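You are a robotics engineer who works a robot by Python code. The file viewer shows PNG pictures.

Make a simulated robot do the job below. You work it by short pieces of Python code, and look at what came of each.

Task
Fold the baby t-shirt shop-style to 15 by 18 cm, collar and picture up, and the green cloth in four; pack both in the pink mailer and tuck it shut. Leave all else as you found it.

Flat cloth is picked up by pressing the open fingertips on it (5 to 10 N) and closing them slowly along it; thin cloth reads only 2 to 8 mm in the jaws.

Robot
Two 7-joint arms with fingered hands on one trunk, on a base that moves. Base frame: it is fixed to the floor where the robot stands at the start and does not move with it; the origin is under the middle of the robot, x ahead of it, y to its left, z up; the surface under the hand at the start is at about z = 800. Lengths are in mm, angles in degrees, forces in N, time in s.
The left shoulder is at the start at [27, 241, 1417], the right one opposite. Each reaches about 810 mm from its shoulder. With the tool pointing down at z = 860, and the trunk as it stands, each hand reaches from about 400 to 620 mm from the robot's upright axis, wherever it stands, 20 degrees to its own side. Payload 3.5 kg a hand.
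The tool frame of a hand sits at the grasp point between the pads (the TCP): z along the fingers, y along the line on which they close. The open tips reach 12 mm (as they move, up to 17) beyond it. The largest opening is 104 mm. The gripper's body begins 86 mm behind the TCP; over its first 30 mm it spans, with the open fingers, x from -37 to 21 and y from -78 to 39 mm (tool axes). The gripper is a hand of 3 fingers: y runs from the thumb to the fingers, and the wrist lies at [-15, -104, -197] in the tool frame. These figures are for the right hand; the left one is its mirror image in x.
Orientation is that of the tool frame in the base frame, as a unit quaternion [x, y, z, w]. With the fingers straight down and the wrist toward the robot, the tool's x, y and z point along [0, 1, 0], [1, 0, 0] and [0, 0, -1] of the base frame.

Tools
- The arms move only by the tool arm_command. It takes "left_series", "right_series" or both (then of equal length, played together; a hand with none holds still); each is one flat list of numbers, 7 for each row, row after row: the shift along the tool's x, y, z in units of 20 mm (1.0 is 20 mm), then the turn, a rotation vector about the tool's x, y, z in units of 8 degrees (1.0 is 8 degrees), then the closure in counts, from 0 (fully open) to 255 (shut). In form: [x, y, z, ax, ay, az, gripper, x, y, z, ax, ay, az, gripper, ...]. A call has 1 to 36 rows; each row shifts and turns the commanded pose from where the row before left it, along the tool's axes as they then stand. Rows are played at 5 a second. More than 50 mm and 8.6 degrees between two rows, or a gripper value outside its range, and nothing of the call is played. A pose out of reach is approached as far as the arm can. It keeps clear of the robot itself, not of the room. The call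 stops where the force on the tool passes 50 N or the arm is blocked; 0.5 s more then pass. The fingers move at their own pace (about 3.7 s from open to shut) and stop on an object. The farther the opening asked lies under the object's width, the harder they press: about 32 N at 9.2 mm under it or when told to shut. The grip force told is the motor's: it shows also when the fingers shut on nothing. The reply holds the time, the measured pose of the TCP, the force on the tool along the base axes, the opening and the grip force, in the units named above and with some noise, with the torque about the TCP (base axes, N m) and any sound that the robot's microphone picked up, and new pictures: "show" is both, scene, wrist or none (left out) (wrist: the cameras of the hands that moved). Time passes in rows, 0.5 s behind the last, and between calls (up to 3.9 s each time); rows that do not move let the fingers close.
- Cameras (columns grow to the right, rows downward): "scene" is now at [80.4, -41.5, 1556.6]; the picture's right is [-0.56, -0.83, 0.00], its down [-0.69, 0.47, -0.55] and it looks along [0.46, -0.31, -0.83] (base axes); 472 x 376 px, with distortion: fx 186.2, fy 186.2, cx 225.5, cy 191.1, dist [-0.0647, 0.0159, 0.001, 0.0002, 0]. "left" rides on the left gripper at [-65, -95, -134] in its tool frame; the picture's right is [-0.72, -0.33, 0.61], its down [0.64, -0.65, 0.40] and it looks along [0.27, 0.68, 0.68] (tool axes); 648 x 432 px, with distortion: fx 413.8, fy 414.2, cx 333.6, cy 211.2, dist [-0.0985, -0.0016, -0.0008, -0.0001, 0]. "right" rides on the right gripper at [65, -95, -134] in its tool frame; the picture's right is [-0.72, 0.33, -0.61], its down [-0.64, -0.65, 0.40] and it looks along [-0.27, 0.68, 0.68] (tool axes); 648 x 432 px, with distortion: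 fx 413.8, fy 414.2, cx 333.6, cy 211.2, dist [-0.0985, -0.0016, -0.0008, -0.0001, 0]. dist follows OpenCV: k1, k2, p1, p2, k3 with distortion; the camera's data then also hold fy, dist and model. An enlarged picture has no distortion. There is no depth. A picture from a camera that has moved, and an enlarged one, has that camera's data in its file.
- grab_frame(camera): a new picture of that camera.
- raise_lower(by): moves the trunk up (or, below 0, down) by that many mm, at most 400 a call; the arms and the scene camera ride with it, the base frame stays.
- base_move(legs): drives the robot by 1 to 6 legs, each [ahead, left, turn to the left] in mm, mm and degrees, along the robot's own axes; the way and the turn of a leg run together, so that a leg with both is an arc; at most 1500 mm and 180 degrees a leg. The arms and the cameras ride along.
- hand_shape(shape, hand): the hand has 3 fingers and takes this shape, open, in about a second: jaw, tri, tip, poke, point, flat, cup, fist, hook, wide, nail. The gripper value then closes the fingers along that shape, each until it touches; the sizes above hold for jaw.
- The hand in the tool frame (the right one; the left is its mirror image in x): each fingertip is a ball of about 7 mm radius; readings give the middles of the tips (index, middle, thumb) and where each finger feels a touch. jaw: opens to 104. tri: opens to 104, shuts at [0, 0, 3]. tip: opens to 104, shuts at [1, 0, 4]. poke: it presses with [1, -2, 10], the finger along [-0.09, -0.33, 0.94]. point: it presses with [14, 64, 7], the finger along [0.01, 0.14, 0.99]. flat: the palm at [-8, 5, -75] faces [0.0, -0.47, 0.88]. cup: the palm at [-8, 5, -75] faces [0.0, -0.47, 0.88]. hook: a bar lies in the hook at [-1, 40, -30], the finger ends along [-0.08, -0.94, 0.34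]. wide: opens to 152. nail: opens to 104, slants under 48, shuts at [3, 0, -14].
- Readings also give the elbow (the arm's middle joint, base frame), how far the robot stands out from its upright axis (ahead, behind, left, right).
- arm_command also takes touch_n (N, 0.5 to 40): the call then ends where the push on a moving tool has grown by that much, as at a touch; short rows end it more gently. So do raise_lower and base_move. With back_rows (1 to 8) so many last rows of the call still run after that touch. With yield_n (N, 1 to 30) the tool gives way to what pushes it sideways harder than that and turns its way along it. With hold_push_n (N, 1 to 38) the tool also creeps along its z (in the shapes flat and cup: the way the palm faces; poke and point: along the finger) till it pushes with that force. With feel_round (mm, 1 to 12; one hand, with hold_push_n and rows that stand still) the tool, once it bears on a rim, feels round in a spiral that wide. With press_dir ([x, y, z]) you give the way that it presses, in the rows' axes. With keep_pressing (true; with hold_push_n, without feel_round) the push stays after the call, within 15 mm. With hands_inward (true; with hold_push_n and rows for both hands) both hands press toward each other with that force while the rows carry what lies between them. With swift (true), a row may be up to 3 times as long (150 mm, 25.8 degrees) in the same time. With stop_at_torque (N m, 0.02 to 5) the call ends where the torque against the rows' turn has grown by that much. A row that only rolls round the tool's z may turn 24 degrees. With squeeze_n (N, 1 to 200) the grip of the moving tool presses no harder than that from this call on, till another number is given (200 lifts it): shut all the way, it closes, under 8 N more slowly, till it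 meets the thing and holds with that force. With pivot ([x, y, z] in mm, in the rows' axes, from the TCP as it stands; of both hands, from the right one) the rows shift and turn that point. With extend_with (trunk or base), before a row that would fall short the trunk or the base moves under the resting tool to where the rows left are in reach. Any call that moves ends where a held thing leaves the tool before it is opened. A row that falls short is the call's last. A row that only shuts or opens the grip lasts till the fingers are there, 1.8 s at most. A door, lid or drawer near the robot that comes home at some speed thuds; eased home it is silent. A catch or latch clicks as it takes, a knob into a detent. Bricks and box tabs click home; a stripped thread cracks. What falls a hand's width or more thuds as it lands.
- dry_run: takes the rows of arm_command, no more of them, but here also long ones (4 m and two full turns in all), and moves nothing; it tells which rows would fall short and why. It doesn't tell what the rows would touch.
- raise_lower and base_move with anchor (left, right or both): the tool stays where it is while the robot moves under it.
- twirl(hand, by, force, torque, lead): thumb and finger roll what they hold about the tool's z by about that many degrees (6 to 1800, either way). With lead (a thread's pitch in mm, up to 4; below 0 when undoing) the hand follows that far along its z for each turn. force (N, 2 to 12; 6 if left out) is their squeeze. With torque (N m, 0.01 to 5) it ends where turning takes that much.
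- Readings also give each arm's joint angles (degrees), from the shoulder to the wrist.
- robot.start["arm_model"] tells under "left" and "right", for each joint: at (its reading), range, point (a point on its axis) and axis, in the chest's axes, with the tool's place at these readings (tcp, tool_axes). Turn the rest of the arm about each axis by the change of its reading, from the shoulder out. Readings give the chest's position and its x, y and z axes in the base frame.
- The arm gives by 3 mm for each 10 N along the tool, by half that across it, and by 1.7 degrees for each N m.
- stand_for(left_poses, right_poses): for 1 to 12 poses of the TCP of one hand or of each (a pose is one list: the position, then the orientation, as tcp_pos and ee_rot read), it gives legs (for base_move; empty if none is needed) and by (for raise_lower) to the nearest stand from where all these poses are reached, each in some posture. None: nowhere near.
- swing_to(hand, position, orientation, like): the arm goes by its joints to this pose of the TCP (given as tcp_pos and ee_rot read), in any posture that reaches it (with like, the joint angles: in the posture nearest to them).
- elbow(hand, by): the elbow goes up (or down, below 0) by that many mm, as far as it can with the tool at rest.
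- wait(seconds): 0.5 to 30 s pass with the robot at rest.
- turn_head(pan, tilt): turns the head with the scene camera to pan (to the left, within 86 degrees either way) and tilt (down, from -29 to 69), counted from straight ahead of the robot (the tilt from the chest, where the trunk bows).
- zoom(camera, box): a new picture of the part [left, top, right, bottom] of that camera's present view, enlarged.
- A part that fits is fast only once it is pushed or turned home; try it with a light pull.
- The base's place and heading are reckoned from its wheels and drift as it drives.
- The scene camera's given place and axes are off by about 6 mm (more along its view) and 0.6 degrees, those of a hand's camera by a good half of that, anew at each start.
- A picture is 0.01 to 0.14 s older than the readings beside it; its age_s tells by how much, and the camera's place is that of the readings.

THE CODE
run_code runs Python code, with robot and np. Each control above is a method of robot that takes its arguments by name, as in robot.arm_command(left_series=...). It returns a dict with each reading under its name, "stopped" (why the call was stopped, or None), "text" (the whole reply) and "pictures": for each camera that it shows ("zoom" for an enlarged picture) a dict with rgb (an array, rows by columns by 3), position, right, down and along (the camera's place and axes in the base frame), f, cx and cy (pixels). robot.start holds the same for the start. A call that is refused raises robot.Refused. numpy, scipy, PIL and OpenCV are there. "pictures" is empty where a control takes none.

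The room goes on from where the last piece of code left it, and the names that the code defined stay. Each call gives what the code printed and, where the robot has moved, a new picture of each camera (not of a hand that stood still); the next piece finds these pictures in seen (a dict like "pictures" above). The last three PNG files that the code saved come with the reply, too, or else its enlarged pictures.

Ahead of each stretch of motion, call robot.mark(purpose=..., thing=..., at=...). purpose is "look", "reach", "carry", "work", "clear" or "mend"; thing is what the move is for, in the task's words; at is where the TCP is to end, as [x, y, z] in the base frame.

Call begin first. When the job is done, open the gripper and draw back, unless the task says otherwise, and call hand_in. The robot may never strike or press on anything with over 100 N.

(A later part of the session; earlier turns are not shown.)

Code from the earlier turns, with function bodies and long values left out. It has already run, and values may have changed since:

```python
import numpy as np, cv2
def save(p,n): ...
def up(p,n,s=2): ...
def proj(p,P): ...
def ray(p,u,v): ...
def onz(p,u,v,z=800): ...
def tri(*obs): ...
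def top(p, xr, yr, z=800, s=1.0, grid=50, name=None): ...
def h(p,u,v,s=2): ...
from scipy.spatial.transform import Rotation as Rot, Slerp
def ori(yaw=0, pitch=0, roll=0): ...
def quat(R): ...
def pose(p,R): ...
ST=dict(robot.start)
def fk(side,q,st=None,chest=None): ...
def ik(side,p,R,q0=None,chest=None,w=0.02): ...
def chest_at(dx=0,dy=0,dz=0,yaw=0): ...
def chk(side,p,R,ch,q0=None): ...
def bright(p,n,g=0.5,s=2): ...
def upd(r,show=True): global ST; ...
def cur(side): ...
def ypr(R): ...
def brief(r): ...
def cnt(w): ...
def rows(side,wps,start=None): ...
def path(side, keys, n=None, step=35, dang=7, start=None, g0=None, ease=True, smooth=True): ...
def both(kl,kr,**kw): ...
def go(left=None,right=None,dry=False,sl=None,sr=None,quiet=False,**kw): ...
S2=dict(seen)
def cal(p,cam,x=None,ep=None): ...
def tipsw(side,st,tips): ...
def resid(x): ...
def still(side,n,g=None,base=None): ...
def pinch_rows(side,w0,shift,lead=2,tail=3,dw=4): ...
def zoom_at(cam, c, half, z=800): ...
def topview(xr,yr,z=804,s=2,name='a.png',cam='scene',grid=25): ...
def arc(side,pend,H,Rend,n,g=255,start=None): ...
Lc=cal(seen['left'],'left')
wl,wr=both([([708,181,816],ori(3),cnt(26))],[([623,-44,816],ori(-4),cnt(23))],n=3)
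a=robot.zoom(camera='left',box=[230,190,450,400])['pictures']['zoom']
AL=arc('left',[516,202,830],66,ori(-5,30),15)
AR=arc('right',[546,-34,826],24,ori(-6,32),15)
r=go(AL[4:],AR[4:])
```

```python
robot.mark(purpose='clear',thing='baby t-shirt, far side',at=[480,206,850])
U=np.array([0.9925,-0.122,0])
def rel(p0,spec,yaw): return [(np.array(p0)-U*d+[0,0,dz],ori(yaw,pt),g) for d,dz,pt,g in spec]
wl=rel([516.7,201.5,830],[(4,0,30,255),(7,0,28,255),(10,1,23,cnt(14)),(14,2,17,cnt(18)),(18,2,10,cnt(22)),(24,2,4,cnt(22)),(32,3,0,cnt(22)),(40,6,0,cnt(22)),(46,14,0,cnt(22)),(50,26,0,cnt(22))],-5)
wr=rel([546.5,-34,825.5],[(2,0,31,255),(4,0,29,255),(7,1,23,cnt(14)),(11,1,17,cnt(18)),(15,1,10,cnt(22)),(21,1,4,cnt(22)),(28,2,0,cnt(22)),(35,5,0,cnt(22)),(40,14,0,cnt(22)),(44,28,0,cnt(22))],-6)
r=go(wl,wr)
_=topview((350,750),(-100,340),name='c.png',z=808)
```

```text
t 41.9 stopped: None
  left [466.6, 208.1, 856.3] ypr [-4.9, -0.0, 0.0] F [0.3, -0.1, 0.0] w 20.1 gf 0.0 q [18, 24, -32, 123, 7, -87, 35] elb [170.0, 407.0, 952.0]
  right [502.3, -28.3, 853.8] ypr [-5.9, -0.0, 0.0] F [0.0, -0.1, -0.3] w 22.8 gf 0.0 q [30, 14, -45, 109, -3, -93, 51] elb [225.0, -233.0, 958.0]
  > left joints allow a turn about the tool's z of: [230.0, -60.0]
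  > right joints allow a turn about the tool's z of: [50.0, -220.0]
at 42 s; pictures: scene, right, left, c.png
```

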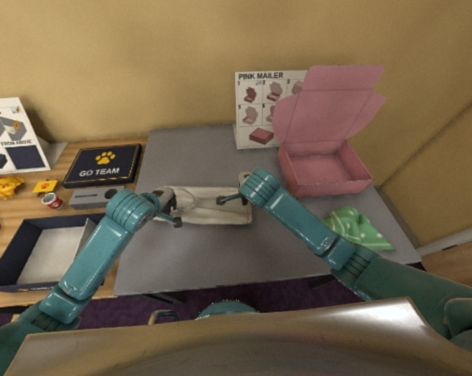

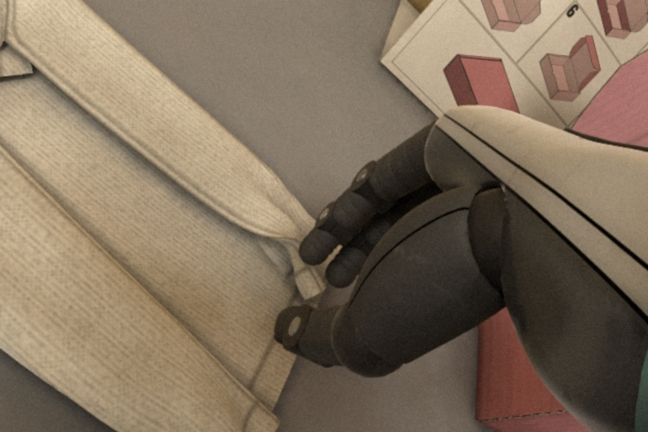

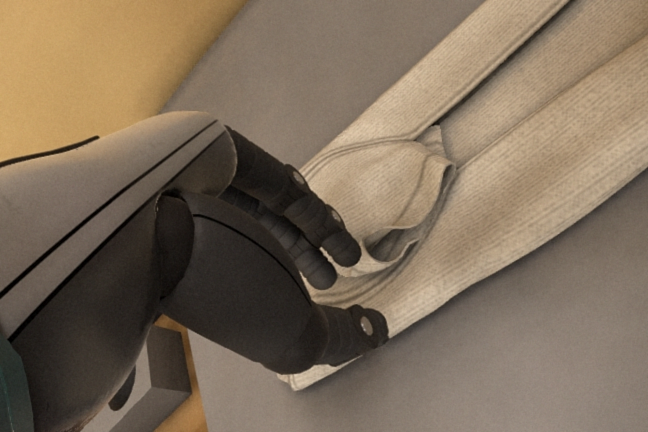

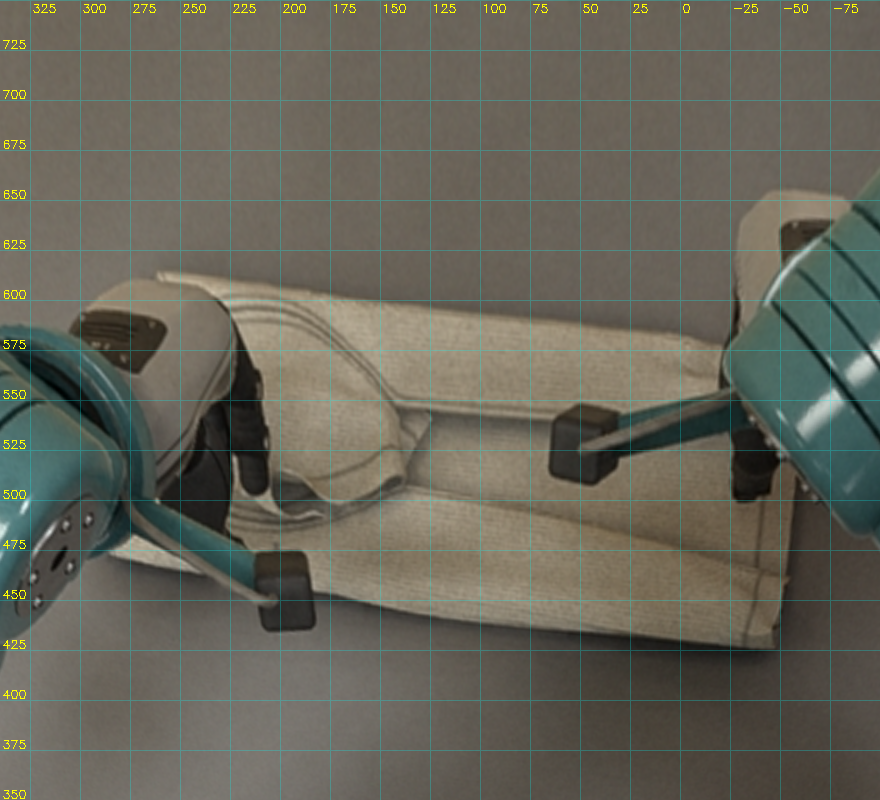

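```python
sc=cal(seen['scene'],'scene')
print('teal rim',tri((cal(S2['scene'],'scene'),225,297),(sc,227,302)), onz(sc,227,302,300),onz(sc,227,302,600))
a=robot.zoom(camera='scene',box=[130,270,300,345])['pictures']['zoom']; bright(a,'a.png',0.6)
print('table edge',onz(sc,200,289,800),onz(sc,130,295,800), ST['stands out'])
def chest_now(dx=0,dy=0,dz=0,yaw=0):
    c=np.array(ST['chest position'],float); C=np.array(ST['chest axes']).T; b=np.r_[ST['robot x, y, heading'][:2],0]
    Rz=Rot.from_euler('z',yaw,degrees=True).as_matrix()
    return (b+Rz@(c-b)+[dx,dy,dz],Rz@C)
for dx,dy in[(0,40),(40,40),(60,40)]:
    ch=chest_now(dx,dy); print(dx,dy)
    for side,p,R in [('left',[595,252,815],ori(-97)),('left',[578,112,950],ori(-97,-8)),('left',[560,-32,835],ori(-97,-15)),('right',[483,275,815],ori(83)),('right',[465,120,950],ori(83,10)),('right',[445,-30,835],ori(83,20))]:
        print('  ',chk(side,p,R,ch,ST[side+'_joint angles']))
```

```text
teal rim (array([207.5,  56.8, 801.3]), array([2.4, 2.4])) [246.42475074  52.61056527 300.        ] [223.62031924  53.75050547 600.        ]
table edge [246.44498925 126.15668862 800.        ] [244.89727092 320.35976326 800.        ] [530.0, 240.0, 420.0, 360.0]
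0 40
   left [595, 252, 815] q=[59.0, 6.0, -15.0, 33.0, 52.0, -88.0, -96.0] err=0.1,0.0 elbow=[348.0, 361.0, 1065.0] wrist=[623.0, 354.0, 1012.0]
   left [578, 112, 950] q=[64.0, -4.0, -28.0, 57.0, 50.0, -98.0, -62.0] err=0.0,0.0 elbow=[359.0, 302.0, 1087.0] wrist=[602.0, 185.0, 1160.0]
   left [560, -32, 835] q=[76.0, -21.0, -88.0, 22.0, 93.0, -58.0, -60.0] err=12.8,5.1 elbow=[345.0, 203.0, 1130.0] wrist=[555.0, 34.0, 1054.0]
   right [483, 275, 815] q=[47.0, -18.0, -45.0, 52.0, 40.0, -64.0, -41.0] err=0.0,0.0 elbow=[287.0, -28.0, 1024.0] wrist=[485.0, 169.0, 1012.0]
   right [465, 120, 950] q=[41.0, 10.0, -34.0, 103.0, 59.0, -85.0, -31.0] err=0.0,0.0 elbow=[279.0, -178.0, 990.0] wrist=[463.0, -18.0, 1126.0]
   right [445, -30, 835] q=[16.0, 18.0, -7.0, 97.0, 73.0, -84.0, -70.0] err=0.0,0.0 elbow=[165.0, -231.0, 944.0] wrist=[440.0, -196.0, 985.0]
40 40
   left [595, 252, 815] q=[47.0, 12.0, -20.0, 58.0, 59.0, -92.0, -85.0] err=0.0,0.0 elbow=[345.0, 391.0, 1016.0] wrist=[623.0, 354.0, 1012.0]
   left [578, 112, 950] q=[58.0, -0.0, -32.0, 73.0, 54.0, -102.0, -53.0] err=0.0,0.0 elbow=[382.0, 323.0, 1055.0] wrist=[602.0, 186.0, 1160.0]
   left [560, -32, 835] q=[73.0, -21.0, -80.0, 27.0, 82.0, -64.0, -54.0] err=1.0,0.4 elbow=[381.0, 204.0, 1120.0] wrist=[579.0, 17.0, 1052.0]
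   right [483, 275, 815] q=[42.0, -13.0, -53.0, 66.0, 40.0, -66.0, -32.0] err=0.0,0.0 elbow=[312.0, -51.0, 1000.0] wrist=[485.0, 169.0, 1012.0]
   right [465, 120, 950] q=[38.0, 14.0, -38.0, 113.0, 58.0, -84.0, -24.0] err=0.0,0.0 elbow=[304.0, -197.0, 982.0] wrist=[463.0, -18.0, 1126.0]
   right [445, -30, 835] q=[8.0, 20.0, -7.0, 106.0, 74.0, -83.0, -67.0] err=0.0,0.0 elbow=[167.0, -244.0, 941.0] wrist=[440.0, -196.0, 984.0]
60 40
   left [595, 252, 815] q=[43.0, 14.0, -21.0, 66.0, 61.0, -92.0, -81.0] err=0.0,0.0 elbow=[348.0, 404.0, 1003.0] wrist=[623.0, 354.0, 1012.0]
   left [578, 112, 950] q=[55.0, 2.0, -33.0, 80.0, 55.0, -102.0, -50.0] err=0.0,0.0 elbow=[394.0, 331.0, 1043.0] wrist=[602.0, 185.0, 1160.0]
   left [560, -32, 835] q=[59.0, -21.0, -49.0, 40.0, 45.0, -77.0, -52.0] err=0.1,0.0 elbow=[381.0, 210.0, 1074.0] wrist=[581.0, 16.0, 1052.0]
   right [483, 275, 815] q=[41.0, -11.0, -56.0, 72.0, 39.0, -66.0, -28.0] err=0.0,0.0 elbow=[327.0, -60.0, 992.0] wrist=[485.0, 170.0, 1012.0]
   right [465, 120, 950] q=[37.0, 16.0, -40.0, 117.0, 58.0, -83.0, -21.0] err=0.0,0.0 elbow=[317.0, -206.0, 979.0] wrist=[463.0, -18.0, 1126.0]
   right [445, -30, 835] q=[4.0, 22.0, -7.0, 110.0, 74.0, -81.0, -67.0] err=0.0,0.0 elbow=[169.0, -250.0, 941.0] wrist=[440.0, -196.0, 984.0]
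at 42 s; pictures: a.png
```

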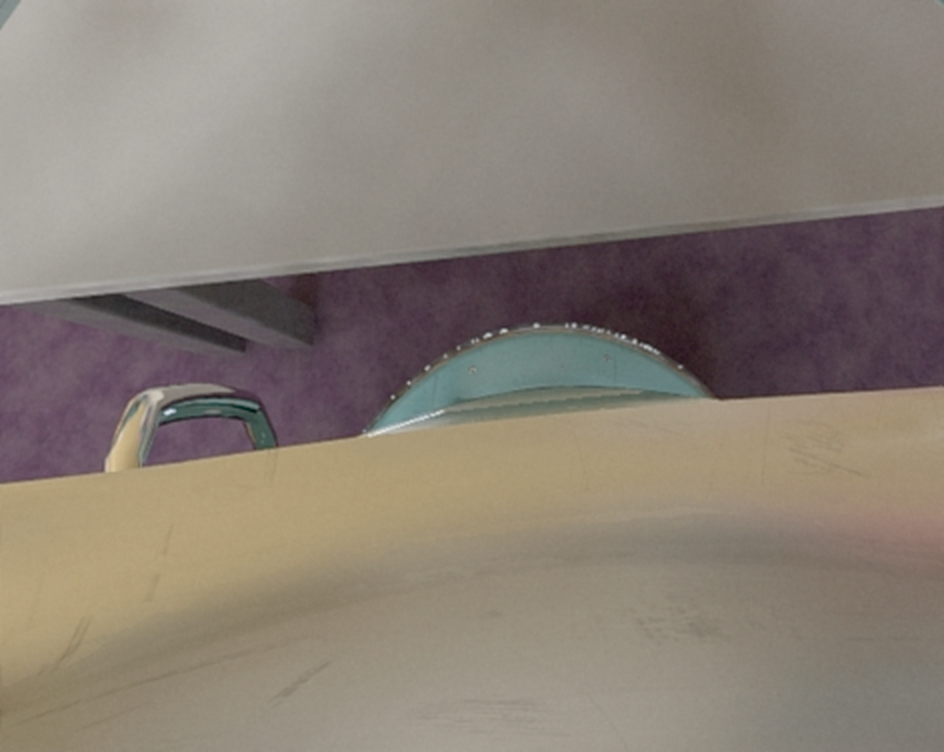

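```python
robot.mark(purpose='reach',thing='baby t-shirt, shoulders',at=[595,255,885])
wl,wr=both([([490,215,880],ori(-35),cnt(30)),([550,232,888],ori(-97),cnt(36))],[([485,70,885],ori(25),cnt(30)),([438,245,888],ori(83),cnt(36))])
d=go(wl,wr,dry=True)
if 'every row is in reach' in d['text']:
    r=go(wl,wr)
    r=upd(robot.base_move(legs=[[45,25,0]])); print(r['robot x, y, heading'])
    _=topview((350,750),(-100,340),name='c.png',z=808)
```

```text
every row is in reach
left fingertips at the last pose, as now bent (base frame): [[542.0, 214.0, 884.0], [559.0, 212.0, 884.0], [552.0, 250.0, 885.0]]
right fingertips at the last pose, as now bent (base frame): [[436.0, 263.0, 884.0], [453.0, 261.0, 884.0], [437.0, 226.0, 885.0]]
t 45.8 stopped: None
  left [549.6, 231.7, 887.9] ypr [-97.2, 0.1, 0.0] F [0.0, -0.1, 0.1] w 33.1 gf 0.0 q [55, 28, -40, 70, 82, -88, -72] elb [313.0, 421.0, 1058.0]
  right [439.6, 245.3, 888.1] ypr [82.7, 0.2, 0.0] F [-0.1, -0.2, -0.4] w 35.7 gf 0.2 q [62, -7, -74, 75, 58, -61, -10] elb [340.0, -121.0, 1065.0]
  > left joints allow a turn about the tool's z of: [60.0, -70.0]
  > right joints allow a turn about the tool's z of: [70.0, -40.0]
t 47.1 stopped: None
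  left [595.6, 255.8, 888.5] ypr [-97.0, 0.1, 0.1] F [-0.1, -0.4, 0.2] w 33.1 gf 0.1 q [55, 28, -40, 70, 82, -88, -72] elb [359.0, 446.0, 1058.0]
  right [485.0, 269.6, 888.4] ypr [82.7, 0.2, 0.0] F [-0.2, 0.0, 0.1] w 35.7 gf 0.1 q [62, -7, -74, 75, 58, -61, -10] elb [386.0, -97.0, 1064.0]
[76.1, 85.1, 0.2]
at 47 s; pictures: scene, right, left, c.png
```

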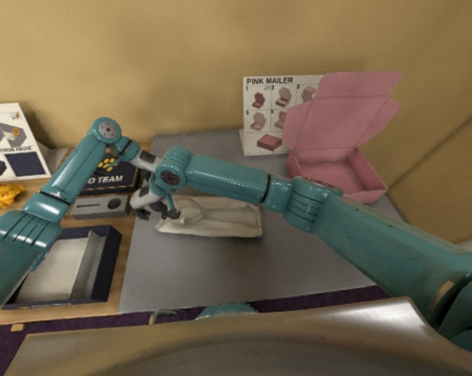

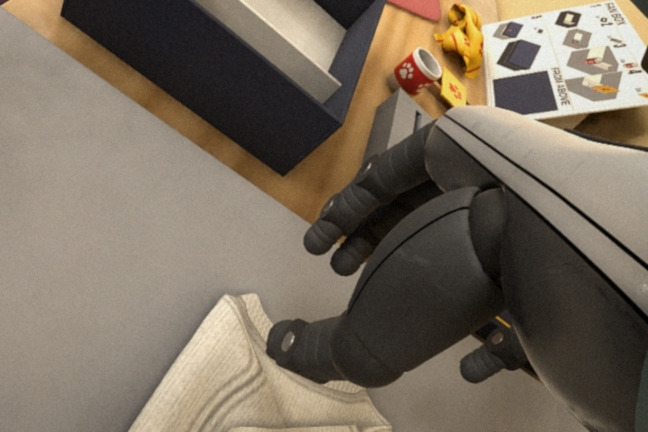

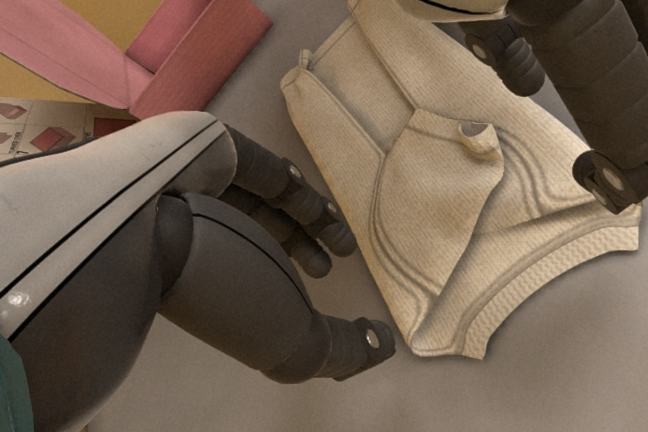

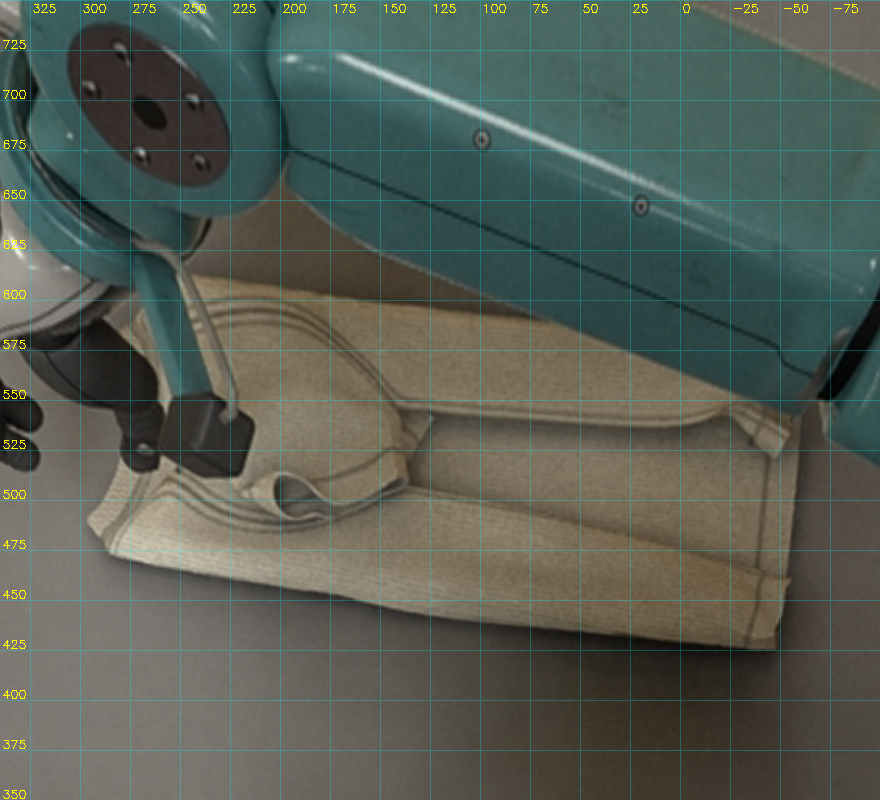

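```python
Lc,Rc=cal(seen['left'],'left'),cal(seen['right'],'right')
_=top(Lc,(400,660),(-80,330),z=806,s=2.5,grid=25,name='a.png')
_=top(Rc,(420,640),(200,330),z=806,s=4,grid=25,name='b.png')
print('near collar pt',tri((Lc,638,250),(Rc,258,294)),'far corner',onz(Lc,412,352,806),'far collar pt',onz(Lc,483,359,803))
a=robot.zoom(camera='left',box=[260,0,440,140])['pictures']['zoom']; up(a,'c.png',1.3)
```

```text
near collar pt (array([494. , 299.2, 803.7]), array([1.5, 1.5])) far corner [613.39349672 258.96946201 806.        ] far collar pt [584.37153773 287.28904176 803.        ]
at 47 s; pictures: a.png, b.png, c.png
```

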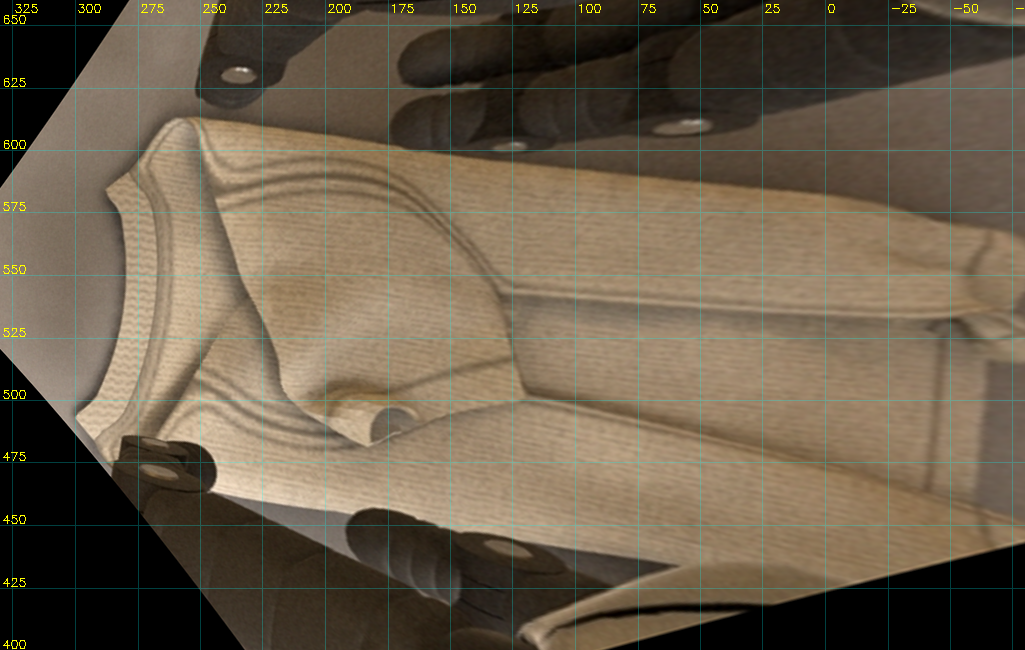

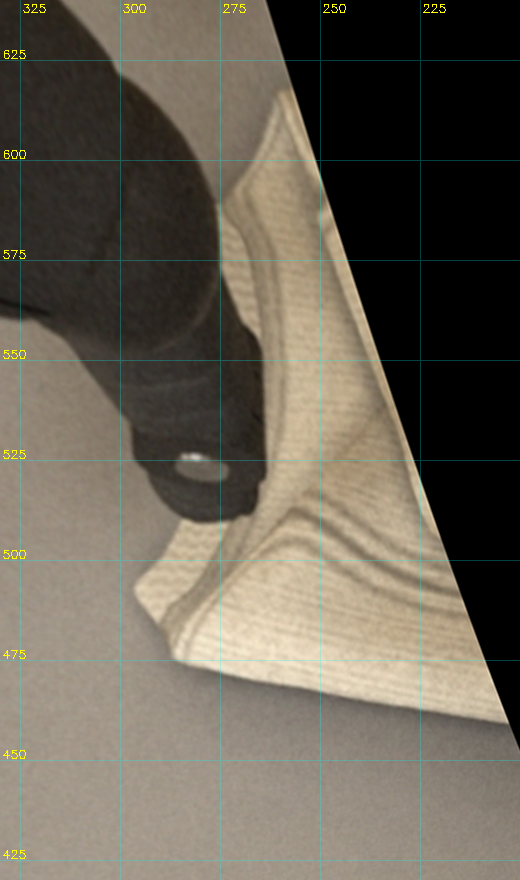

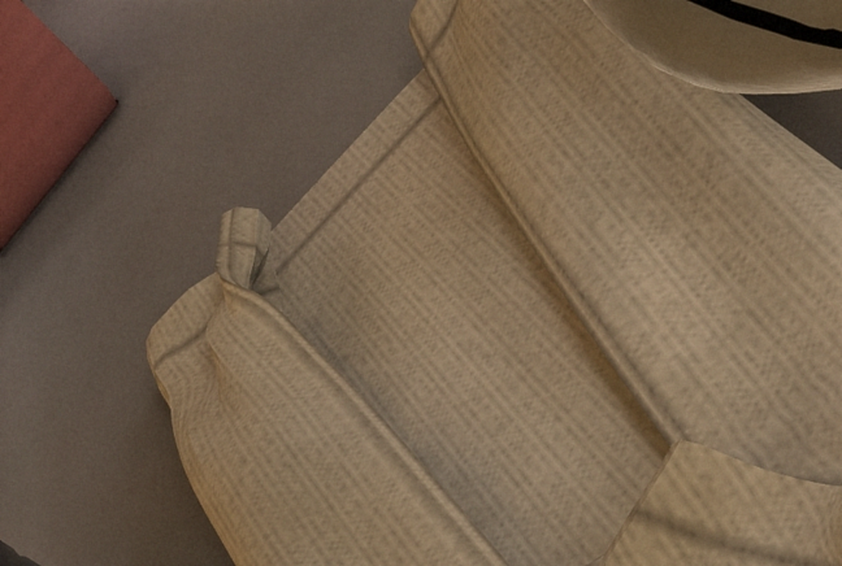

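```python
wl,wr=both([([595,256,822],ori(-97,3),cnt(33))],[([485,281,822],ori(83,-3),cnt(33))],step=18)
d=go(wl,wr,dry=True)
r=go(wl,wr)
robot.mark(purpose='work',thing='baby t-shirt, pinch shoulders',at=[593,243,813])
r=go(pinch_rows('left',33,14,lead=7,tail=4),pinch_rows('right',33,-14,lead=7,tail=4),hold_push_n=6,squeeze_n=18)
print(r['left_fingertips'],r['right_fingertips'])
a=robot.zoom(camera='right',box=[180,190,430,420])['pictures']['zoom']; save(a,'a.png')
a=robot.zoom(camera='left',box=[230,190,480,420])['pictures']['zoom']; save(a,'b.png')
_=topview((350,750),(-100,340),name='c.png',z=808)
```

```text
every row is in reach
left fingertips at the last pose, as now bent (base frame): [[586.0, 233.0, 819.0], [603.0, 230.0, 818.0], [598.0, 281.0, 818.0]]
right fingertips at the last pose, as now bent (base frame): [[482.0, 305.0, 817.0], [499.0, 304.0, 816.0], [482.0, 255.0, 820.0]]
t 48.6 stopped: None
  left [595.1, 256.0, 821.7] ypr [-97.1, 3.1, -0.2] F [0.4, -0.3, 0.6] w 31.6 gf 0.1 q [52, 24, -40, 59, 82, -83, -83] elb [353.0, 430.0, 1040.0]
  right [485.3, 280.9, 821.7] ypr [83.0, -2.9, -0.1] F [0.0, -0.2, 0.0] w 32.5 gf 0.2 q [64, -12, -86, 60, 65, -50, -14] elb [382.0, -69.0, 1071.0]
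  > left joints allow a turn about the tool's z of: [30.0, -70.0]
  > right joints allow a turn about the tool's z of: [70.0, -20.0]
t 52.1 stopped: None
  left [593.1, 242.0, 813.1] ypr [-97.1, 3.2, -0.0] F [-1.6, 1.0, 7.5] w 10.9 gf 18.0 q [51, 22, -40, 58, 81, -82, -83] elb [353.0, 421.0, 1036.0]
  right [482.5, 268.0, 811.4] ypr [83.0, -2.6, -0.2] F [0.7, 0.8, 7.0] w 10.2 gf 17.8 q [63, -9, -86, 63, 64, -49, -14] elb [381.0, -83.0, 1062.0]
  > right_touch: [[9.1, 10.5, 11.5], -, -]
  > left joints allow a turn about the tool's z of: [30.0, -70.0]
  > right joints allow a turn about the tool's z of: [70.0, -30.0]
[[-4.6, 11.5, 3.1], [11.7, 9.8, 2.1], [-1.4, -4.1, -0.2]] [[4.7, 11.3, 3.4], [-10.8, 9.2, 2.2], [0.8, -4.0, -0.2]]
at 52 s; pictures: scene, right, left, a.png, b.png, c.png
```

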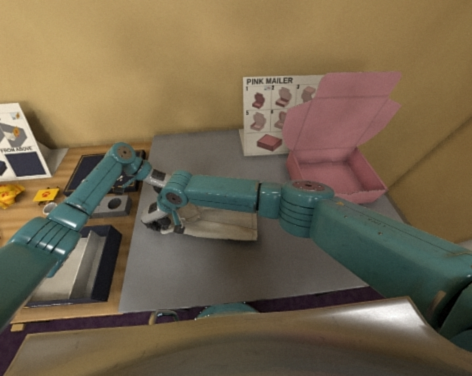

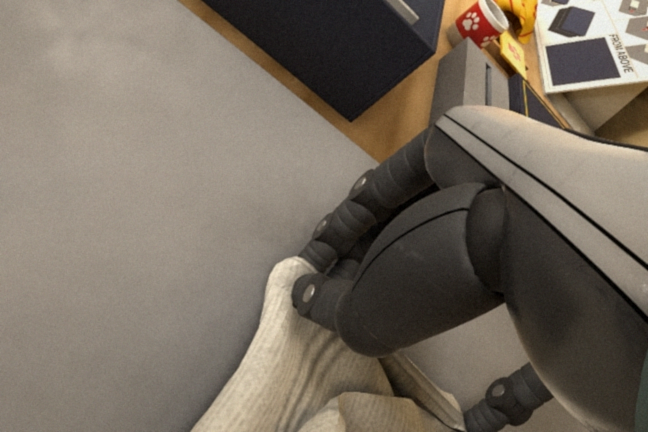

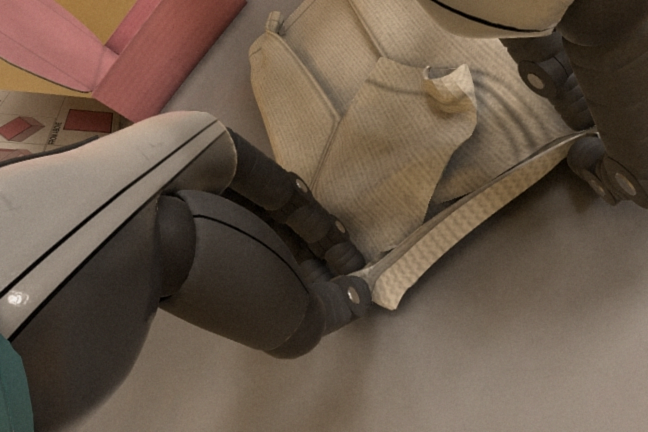

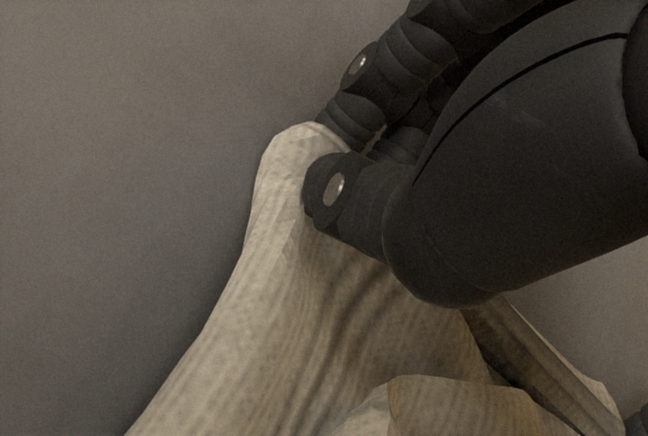

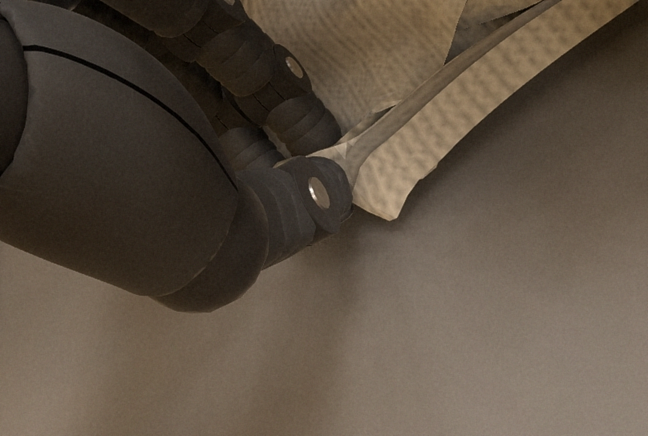

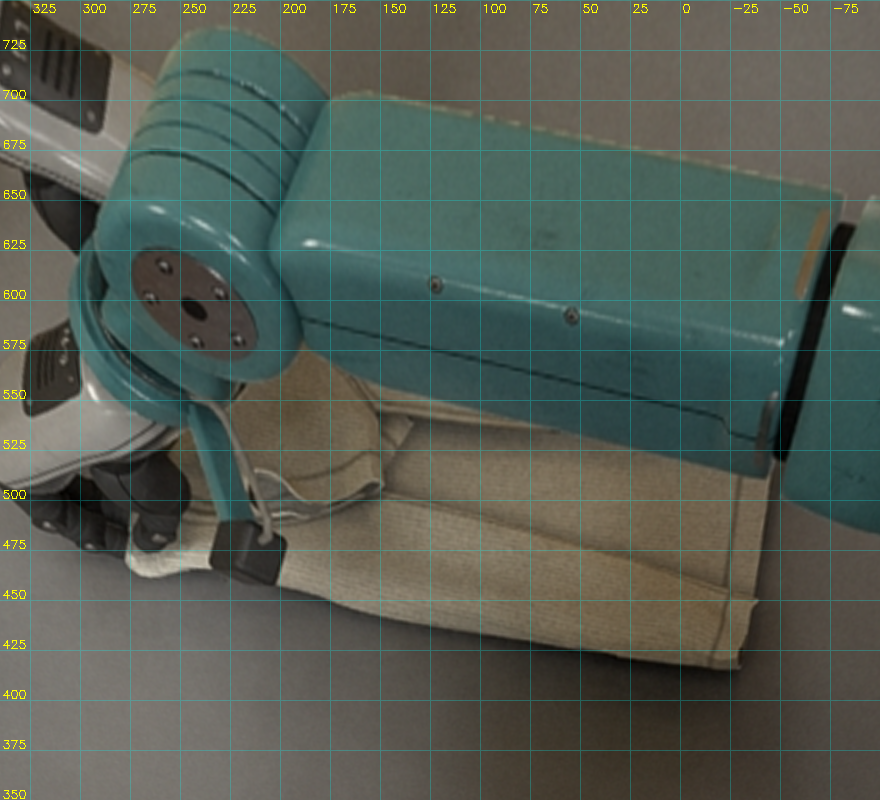

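```python
AL=arc('left',[551,2,836],98,ori(-99,-12),18); AR=arc('right',[436.5,3,835],108,ori(81,20),18)
d=go(AL,AR,dry=True)
if 'every row is in reach' in d['text']:
    robot.mark(purpose='work',thing='baby t-shirt, fold collar half over',at=[551,2,836])
    r=go(AL[:5],AR[:5])
    print(r['left_fingertips'],r['right_fingertips'])
```

```text
every row is in reach
left fingertips at the last pose, as now bent (base frame): [[545.0, -7.0, 827.0], [561.0, -9.0, 828.0], [551.0, 6.0, 833.0]]
right fingertips at the last pose, as now bent (base frame): [[434.0, 13.0, 834.0], [450.0, 9.0, 835.0], [436.0, -2.0, 832.0]]
t 53.6 stopped: None
  left [586.4, 203.0, 880.3] ypr [-97.6, -0.8, -0.1] F [-0.5, 0.2, 0.3] w 5.5 gf 17.1 q [54, 22, -42, 73, 78, -86, -66] elb [363.0, 420.0, 1048.0]
  right [476.2, 224.4, 886.5] ypr [82.3, 2.5, -0.3] F [-0.1, -0.1, -0.5] w 4.3 gf 18.0 q [69, 6, -85, 88, 64, -51, -2] elb [406.0, -161.0, 1087.0]
  > left joints allow a turn about the tool's z of: [60.0, -70.0]
  > right joints allow a turn about the tool's z of: [100.0, -70.0]
[[-7.2, 10.7, 3.6], [10.6, 6.9, 2.0], [-2.2, -3.9, 0.7]] [[5.6, 8.8, 3.9], [-11.0, 7.8, 3.3], [0.7, -3.8, 1.1]]
at 54 s; pictures: scene, right, left
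```

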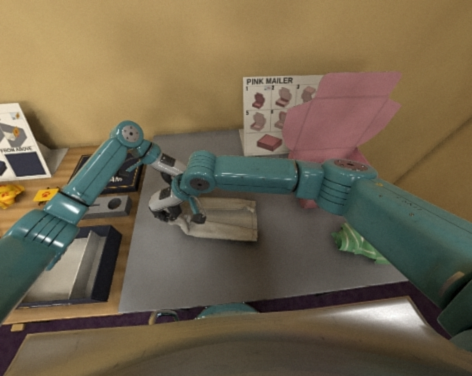

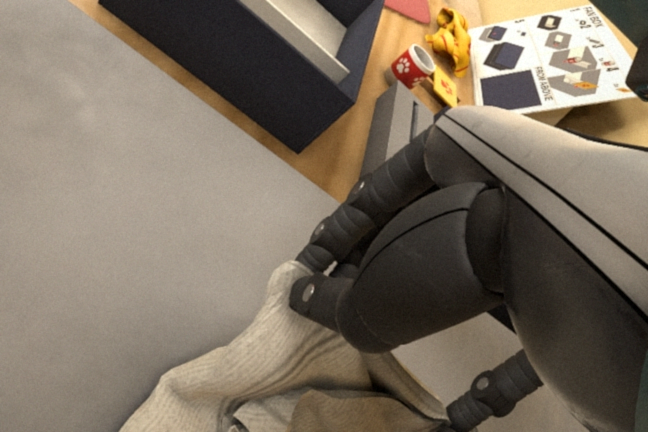

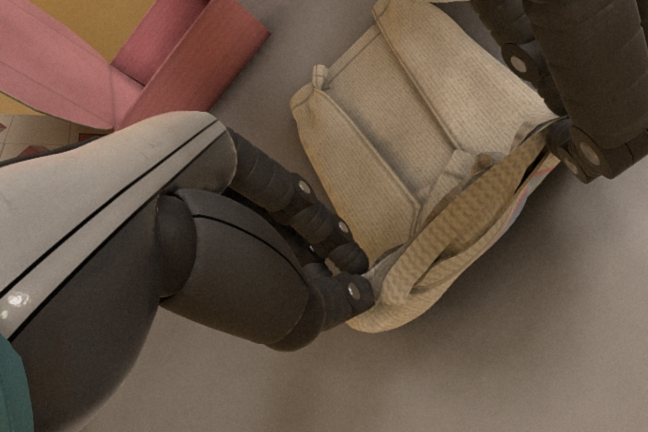

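```python
r=go(AL[5:],AR[5:])
print(r['left_fingertips'],r['right_fingertips'])
_=topview((350,700),(-120,250),name='c.png',z=815)
```

```text
t 57.2 stopped: None
  left [552.0, 2.1, 836.8] ypr [-98.7, -11.8, 0.4] F [-1.0, -1.2, 0.8] w 4.2 gf 17.6 q [65, -4, -70, 56, 70, -71, -47] elb [396.0, 275.0, 1075.0]
  right [437.6, 2.2, 835.0] ypr [81.1, 19.8, 0.0] F [-0.4, -0.4, 0.2] w 3.4 gf 17.7 q [50, 53, -80, 111, 96, -25, -52] elb [279.0, -382.0, 1078.0]
  > left joints allow a turn about the tool's z of: [20.0, -90.0]
  > right joints allow a turn about the tool's z of: [0.0, -240.0]
[[-7.7, 10.5, 3.4], [11.1, 5.6, 0.4], [-2.2, -3.9, 0.7]] [[7.2, 7.7, 4.0], [-11.0, 7.8, 3.3], [0.5, -4.4, 1.6]]
at 57 s; pictures: scene, right, left, c.png
```

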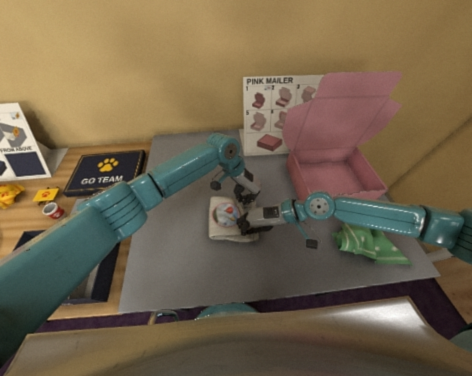

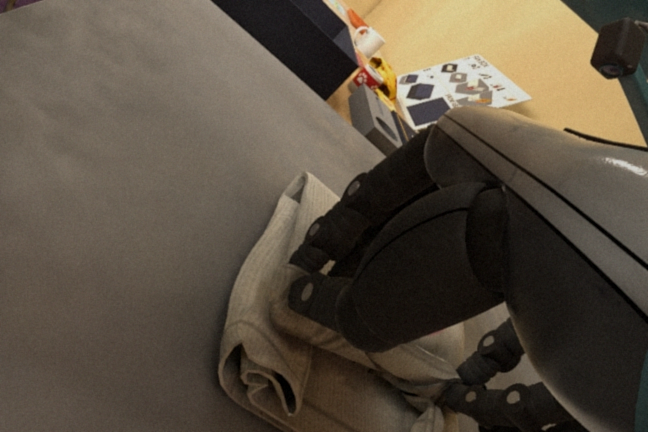

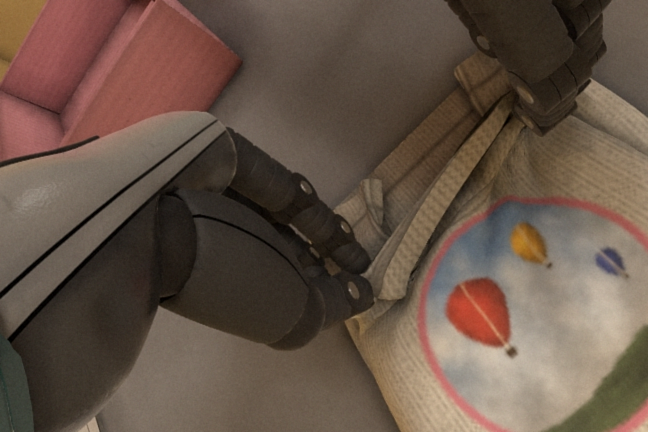

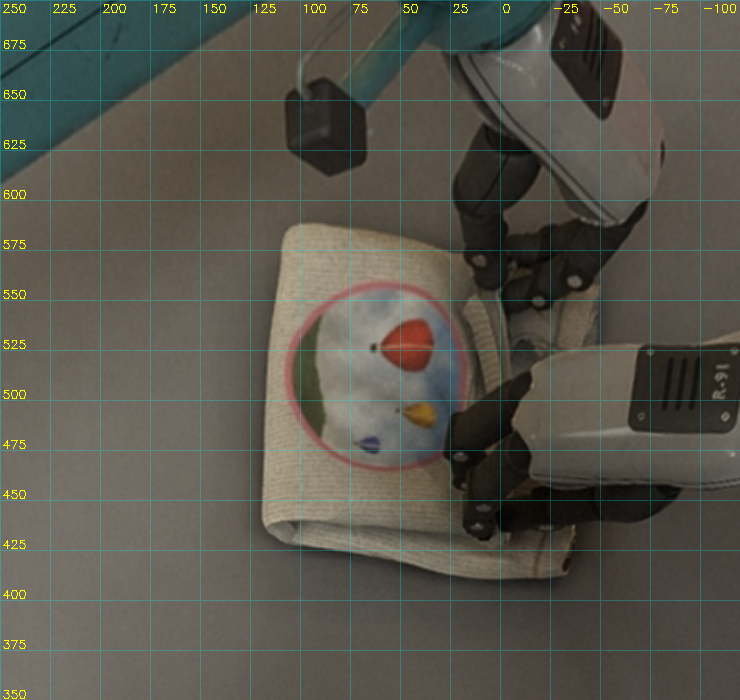

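```python
V=np.array([0.17,0.985,0]);U=np.array([0.985,-0.17,0])
def rel2(p0,spec,yaw): return [(np.array(p0)+V*dv+U*du+[0,0,dz],ori(yaw,pt),g) for du,dv,dz,pt,g in spec]
wl=rel2([552,2,836.5],[(1,-1,0,-12,255),(2,-2,0,-12,255),(2,-3,0,-12,255),(2,-5,0,-10,cnt(14)),(2,-9,0,-7,cnt(18)),(2,-13,0,-4,cnt(22)),(2,-19,0,-1,cnt(24)),(2,-26,1,2,cnt(24)),(2,-33,2,4,cnt(24))],-99)
wr=rel2([437.5,2,835],[(-2,3,0,20,255),(-4,6,0,20,255),(-5,7,0,19,255),(-5,5,1,16,cnt(14)),(-5,1,1,12,cnt(18)),(-5,-3,1,8,cnt(22)),(-5,-10,2,4,cnt(24)),(-5,-18,3,0,cnt(24)),(-5,-26,4,-3,cnt(24))],80.5)
d=go(wl,wr,dry=True)
robot.mark(purpose='clear',thing='baby t-shirt, shoulders',at=[548,-31,838])
r=go(wl,wr)
_=topview((350,700),(-120,250),name='c.png',z=818)
```

```text
every row is in reach
left fingertips at the last pose, as now bent (base frame): [[539.0, -40.0, 835.0], [558.0, -39.0, 838.0], [546.0, -27.0, 837.0]]
right fingertips at the last pose, as now bent (base frame): [[422.0, -13.0, 835.0], [440.0, -17.0, 836.0], [426.0, -27.0, 838.0]]
t 63.6 stopped: None
  left [548.8, -30.7, 838.9] ypr [-99.3, 3.6, -0.1] F [0.4, 0.4, -0.1] w 22.3 gf 0.0 q [63, -2, -70, 54, 85, -60, -58] elb [394.0, 285.0, 1068.0]
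  right [428.5, -22.4, 839.5] ypr [80.5, -2.9, 0.1] F [-0.4, 0.1, 0.1] w 24.1 gf 0.3 q [61, 49, -86, 118, 66, -48, -13] elb [316.0, -368.0, 1099.0]
  > left joints allow a turn about the tool's z of: [20.0, -80.0]
  > right joints allow a turn about the tool's z of: [100.0, -100.0]
at 64 s; pictures: scene, right, left, c.png
```

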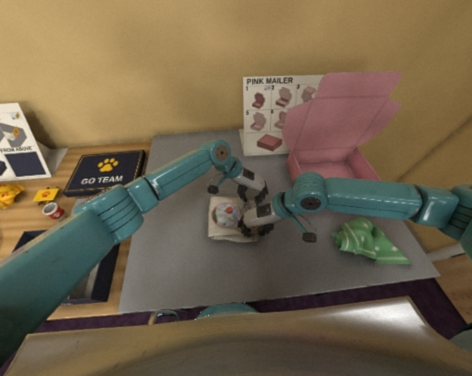

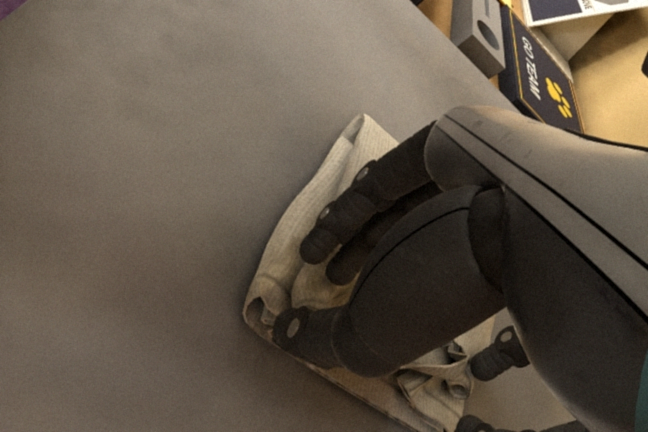

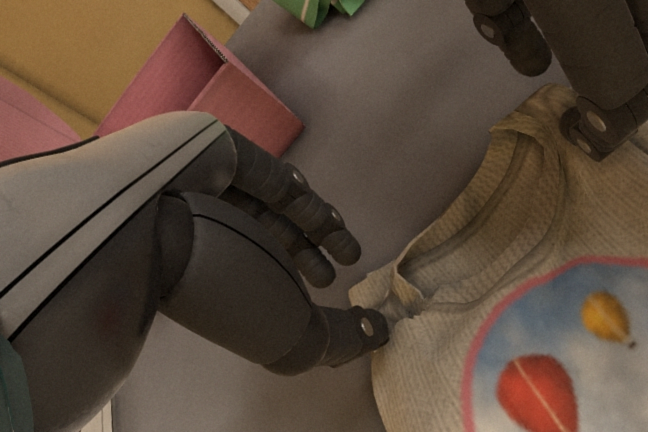

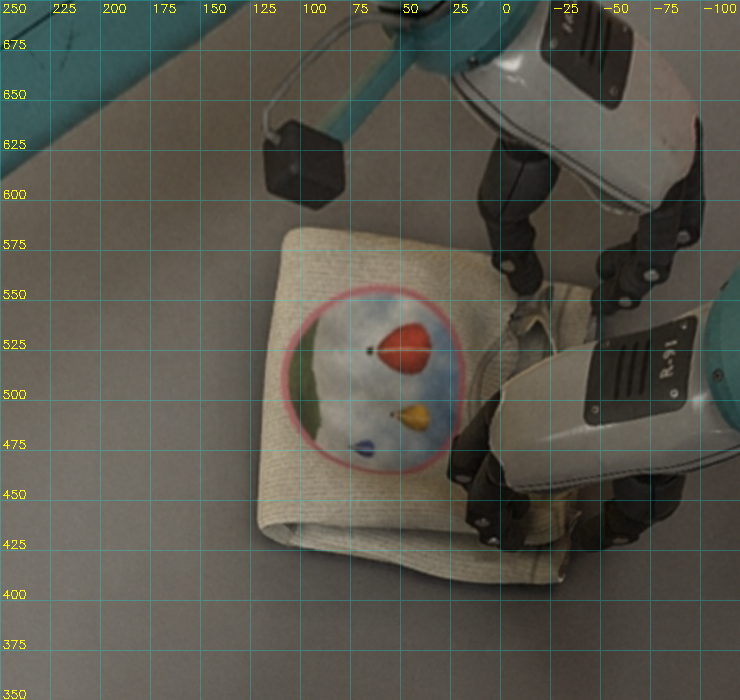

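```python
robot.mark(purpose='clear',thing='baby t-shirt',at=[590,-20,915])
wl,wr=both([([550,-36,860],ori(-99,4),cnt(24)),([590,-10,915],ori(-92,4),cnt(28))],[([427,-32,862],ori(80,-3),cnt(24)),([425,-130,915],ori(70,0),cnt(28))],step=28)
d=go(wl,wr,dry=True)
r=go(wl,wr)
ps=topview((370,640),(-100,170),name='c.png',z=820,s=3)
up(ps,'a.png',2)
```

```text
every row is in reach
left fingertips at the last pose, as now bent (base frame): [[583.0, -29.0, 912.0], [600.0, -29.0, 912.0], [590.0, 10.0, 910.0]]
right fingertips at the last pose, as now bent (base frame): [[426.0, -110.0, 911.0], [442.0, -116.0, 910.0], [418.0, -149.0, 912.0]]
t 65.8 stopped: None
  left [589.9, -9.5, 914.6] ypr [-91.9, 4.2, -0.3] F [0.4, -0.7, 0.2] w 26.6 gf 0.0 q [71, 2, -68, 59, 87, -63, -48] elb [414.0, 308.0, 1103.0]
  right [424.5, -130.1, 914.9] ypr [70.3, 0.2, 0.2] F [-0.5, -0.1, -0.5] w 27.9 gf 0.0 q [64, 75, -79, 129, 84, -44, -22] elb [227.0, -442.0, 1172.0]
  > left joints allow a turn about the tool's z of: [20.0, -140.0]
  > right joints allow a turn about the tool's z of: [40.0, -190.0]
at 66 s; pictures: scene, right, left, c.png, a.png
```

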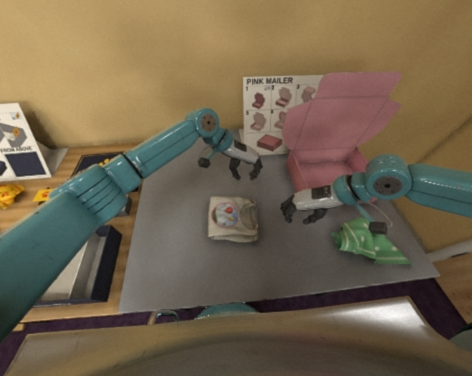

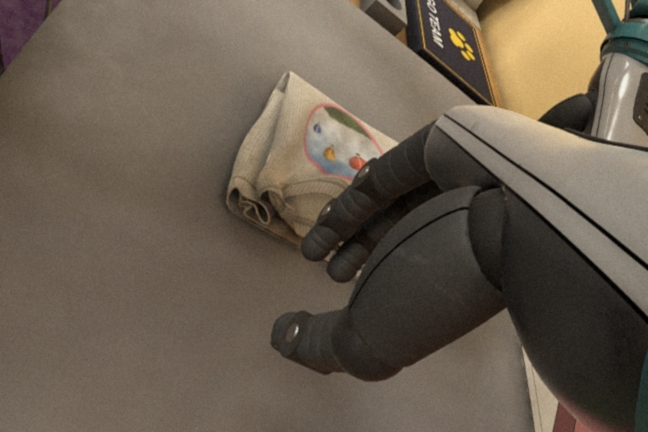

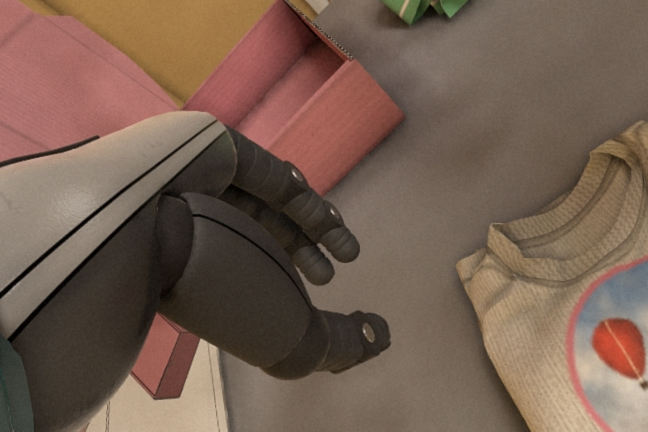

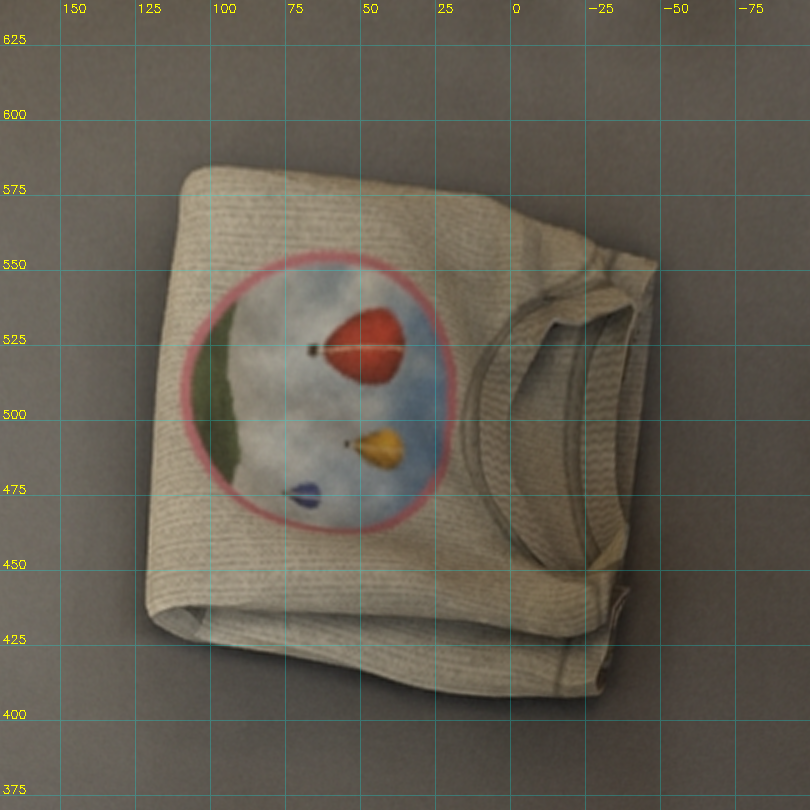

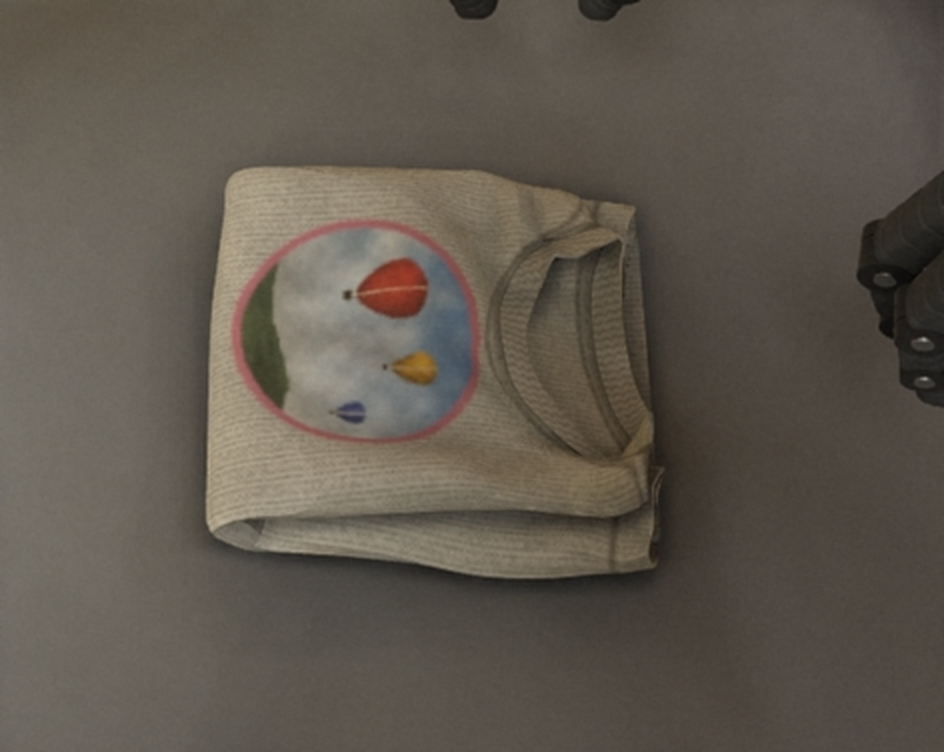

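```python
Lc,Rc=cal(seen['left'],'left'),cal(seen['right'],'right')
print('basket',tri(h(ps,348,294),(Lc,644,384)))
print('red',tri(h(ps,394,288),(Lc,616,348),(Rc,357,162)))
print('yellow',tri(h(ps,414,369),(Rc,329,153)))
print('blue',tri(h(ps,351,412),(Rc,317,128)))
print('far hem corner',tri(h(ps,635,207),(Lc,457,265)))
print('far collar pt',tri(h(ps,622,240),(Lc,491,224)))
zr=cal(robot.zoom(camera='right',box=[200,55,420,265])['pictures']['zoom'],'right'); up(zr,'a.png',2)
```

```text
basket (array([522.3,  65.5, 822.4]), array([0., 0.]))
red (array([520.3,  48.3, 826.6]), array([0.5, 1.3, 1.7]))
yellow (array([488.7,  44.1, 823.6]), array([0.3, 0.3]))
blue (array([475.2,  68.2, 820.8]), array([0.4, 0.4]))
far hem corner (array([559. , -51.8, 809.2]), array([0., 0.]))
far collar pt (array([525.7, -37.2, 841. ]), array([0.5, 0.5]))
at 66 s; pictures: a.png
```

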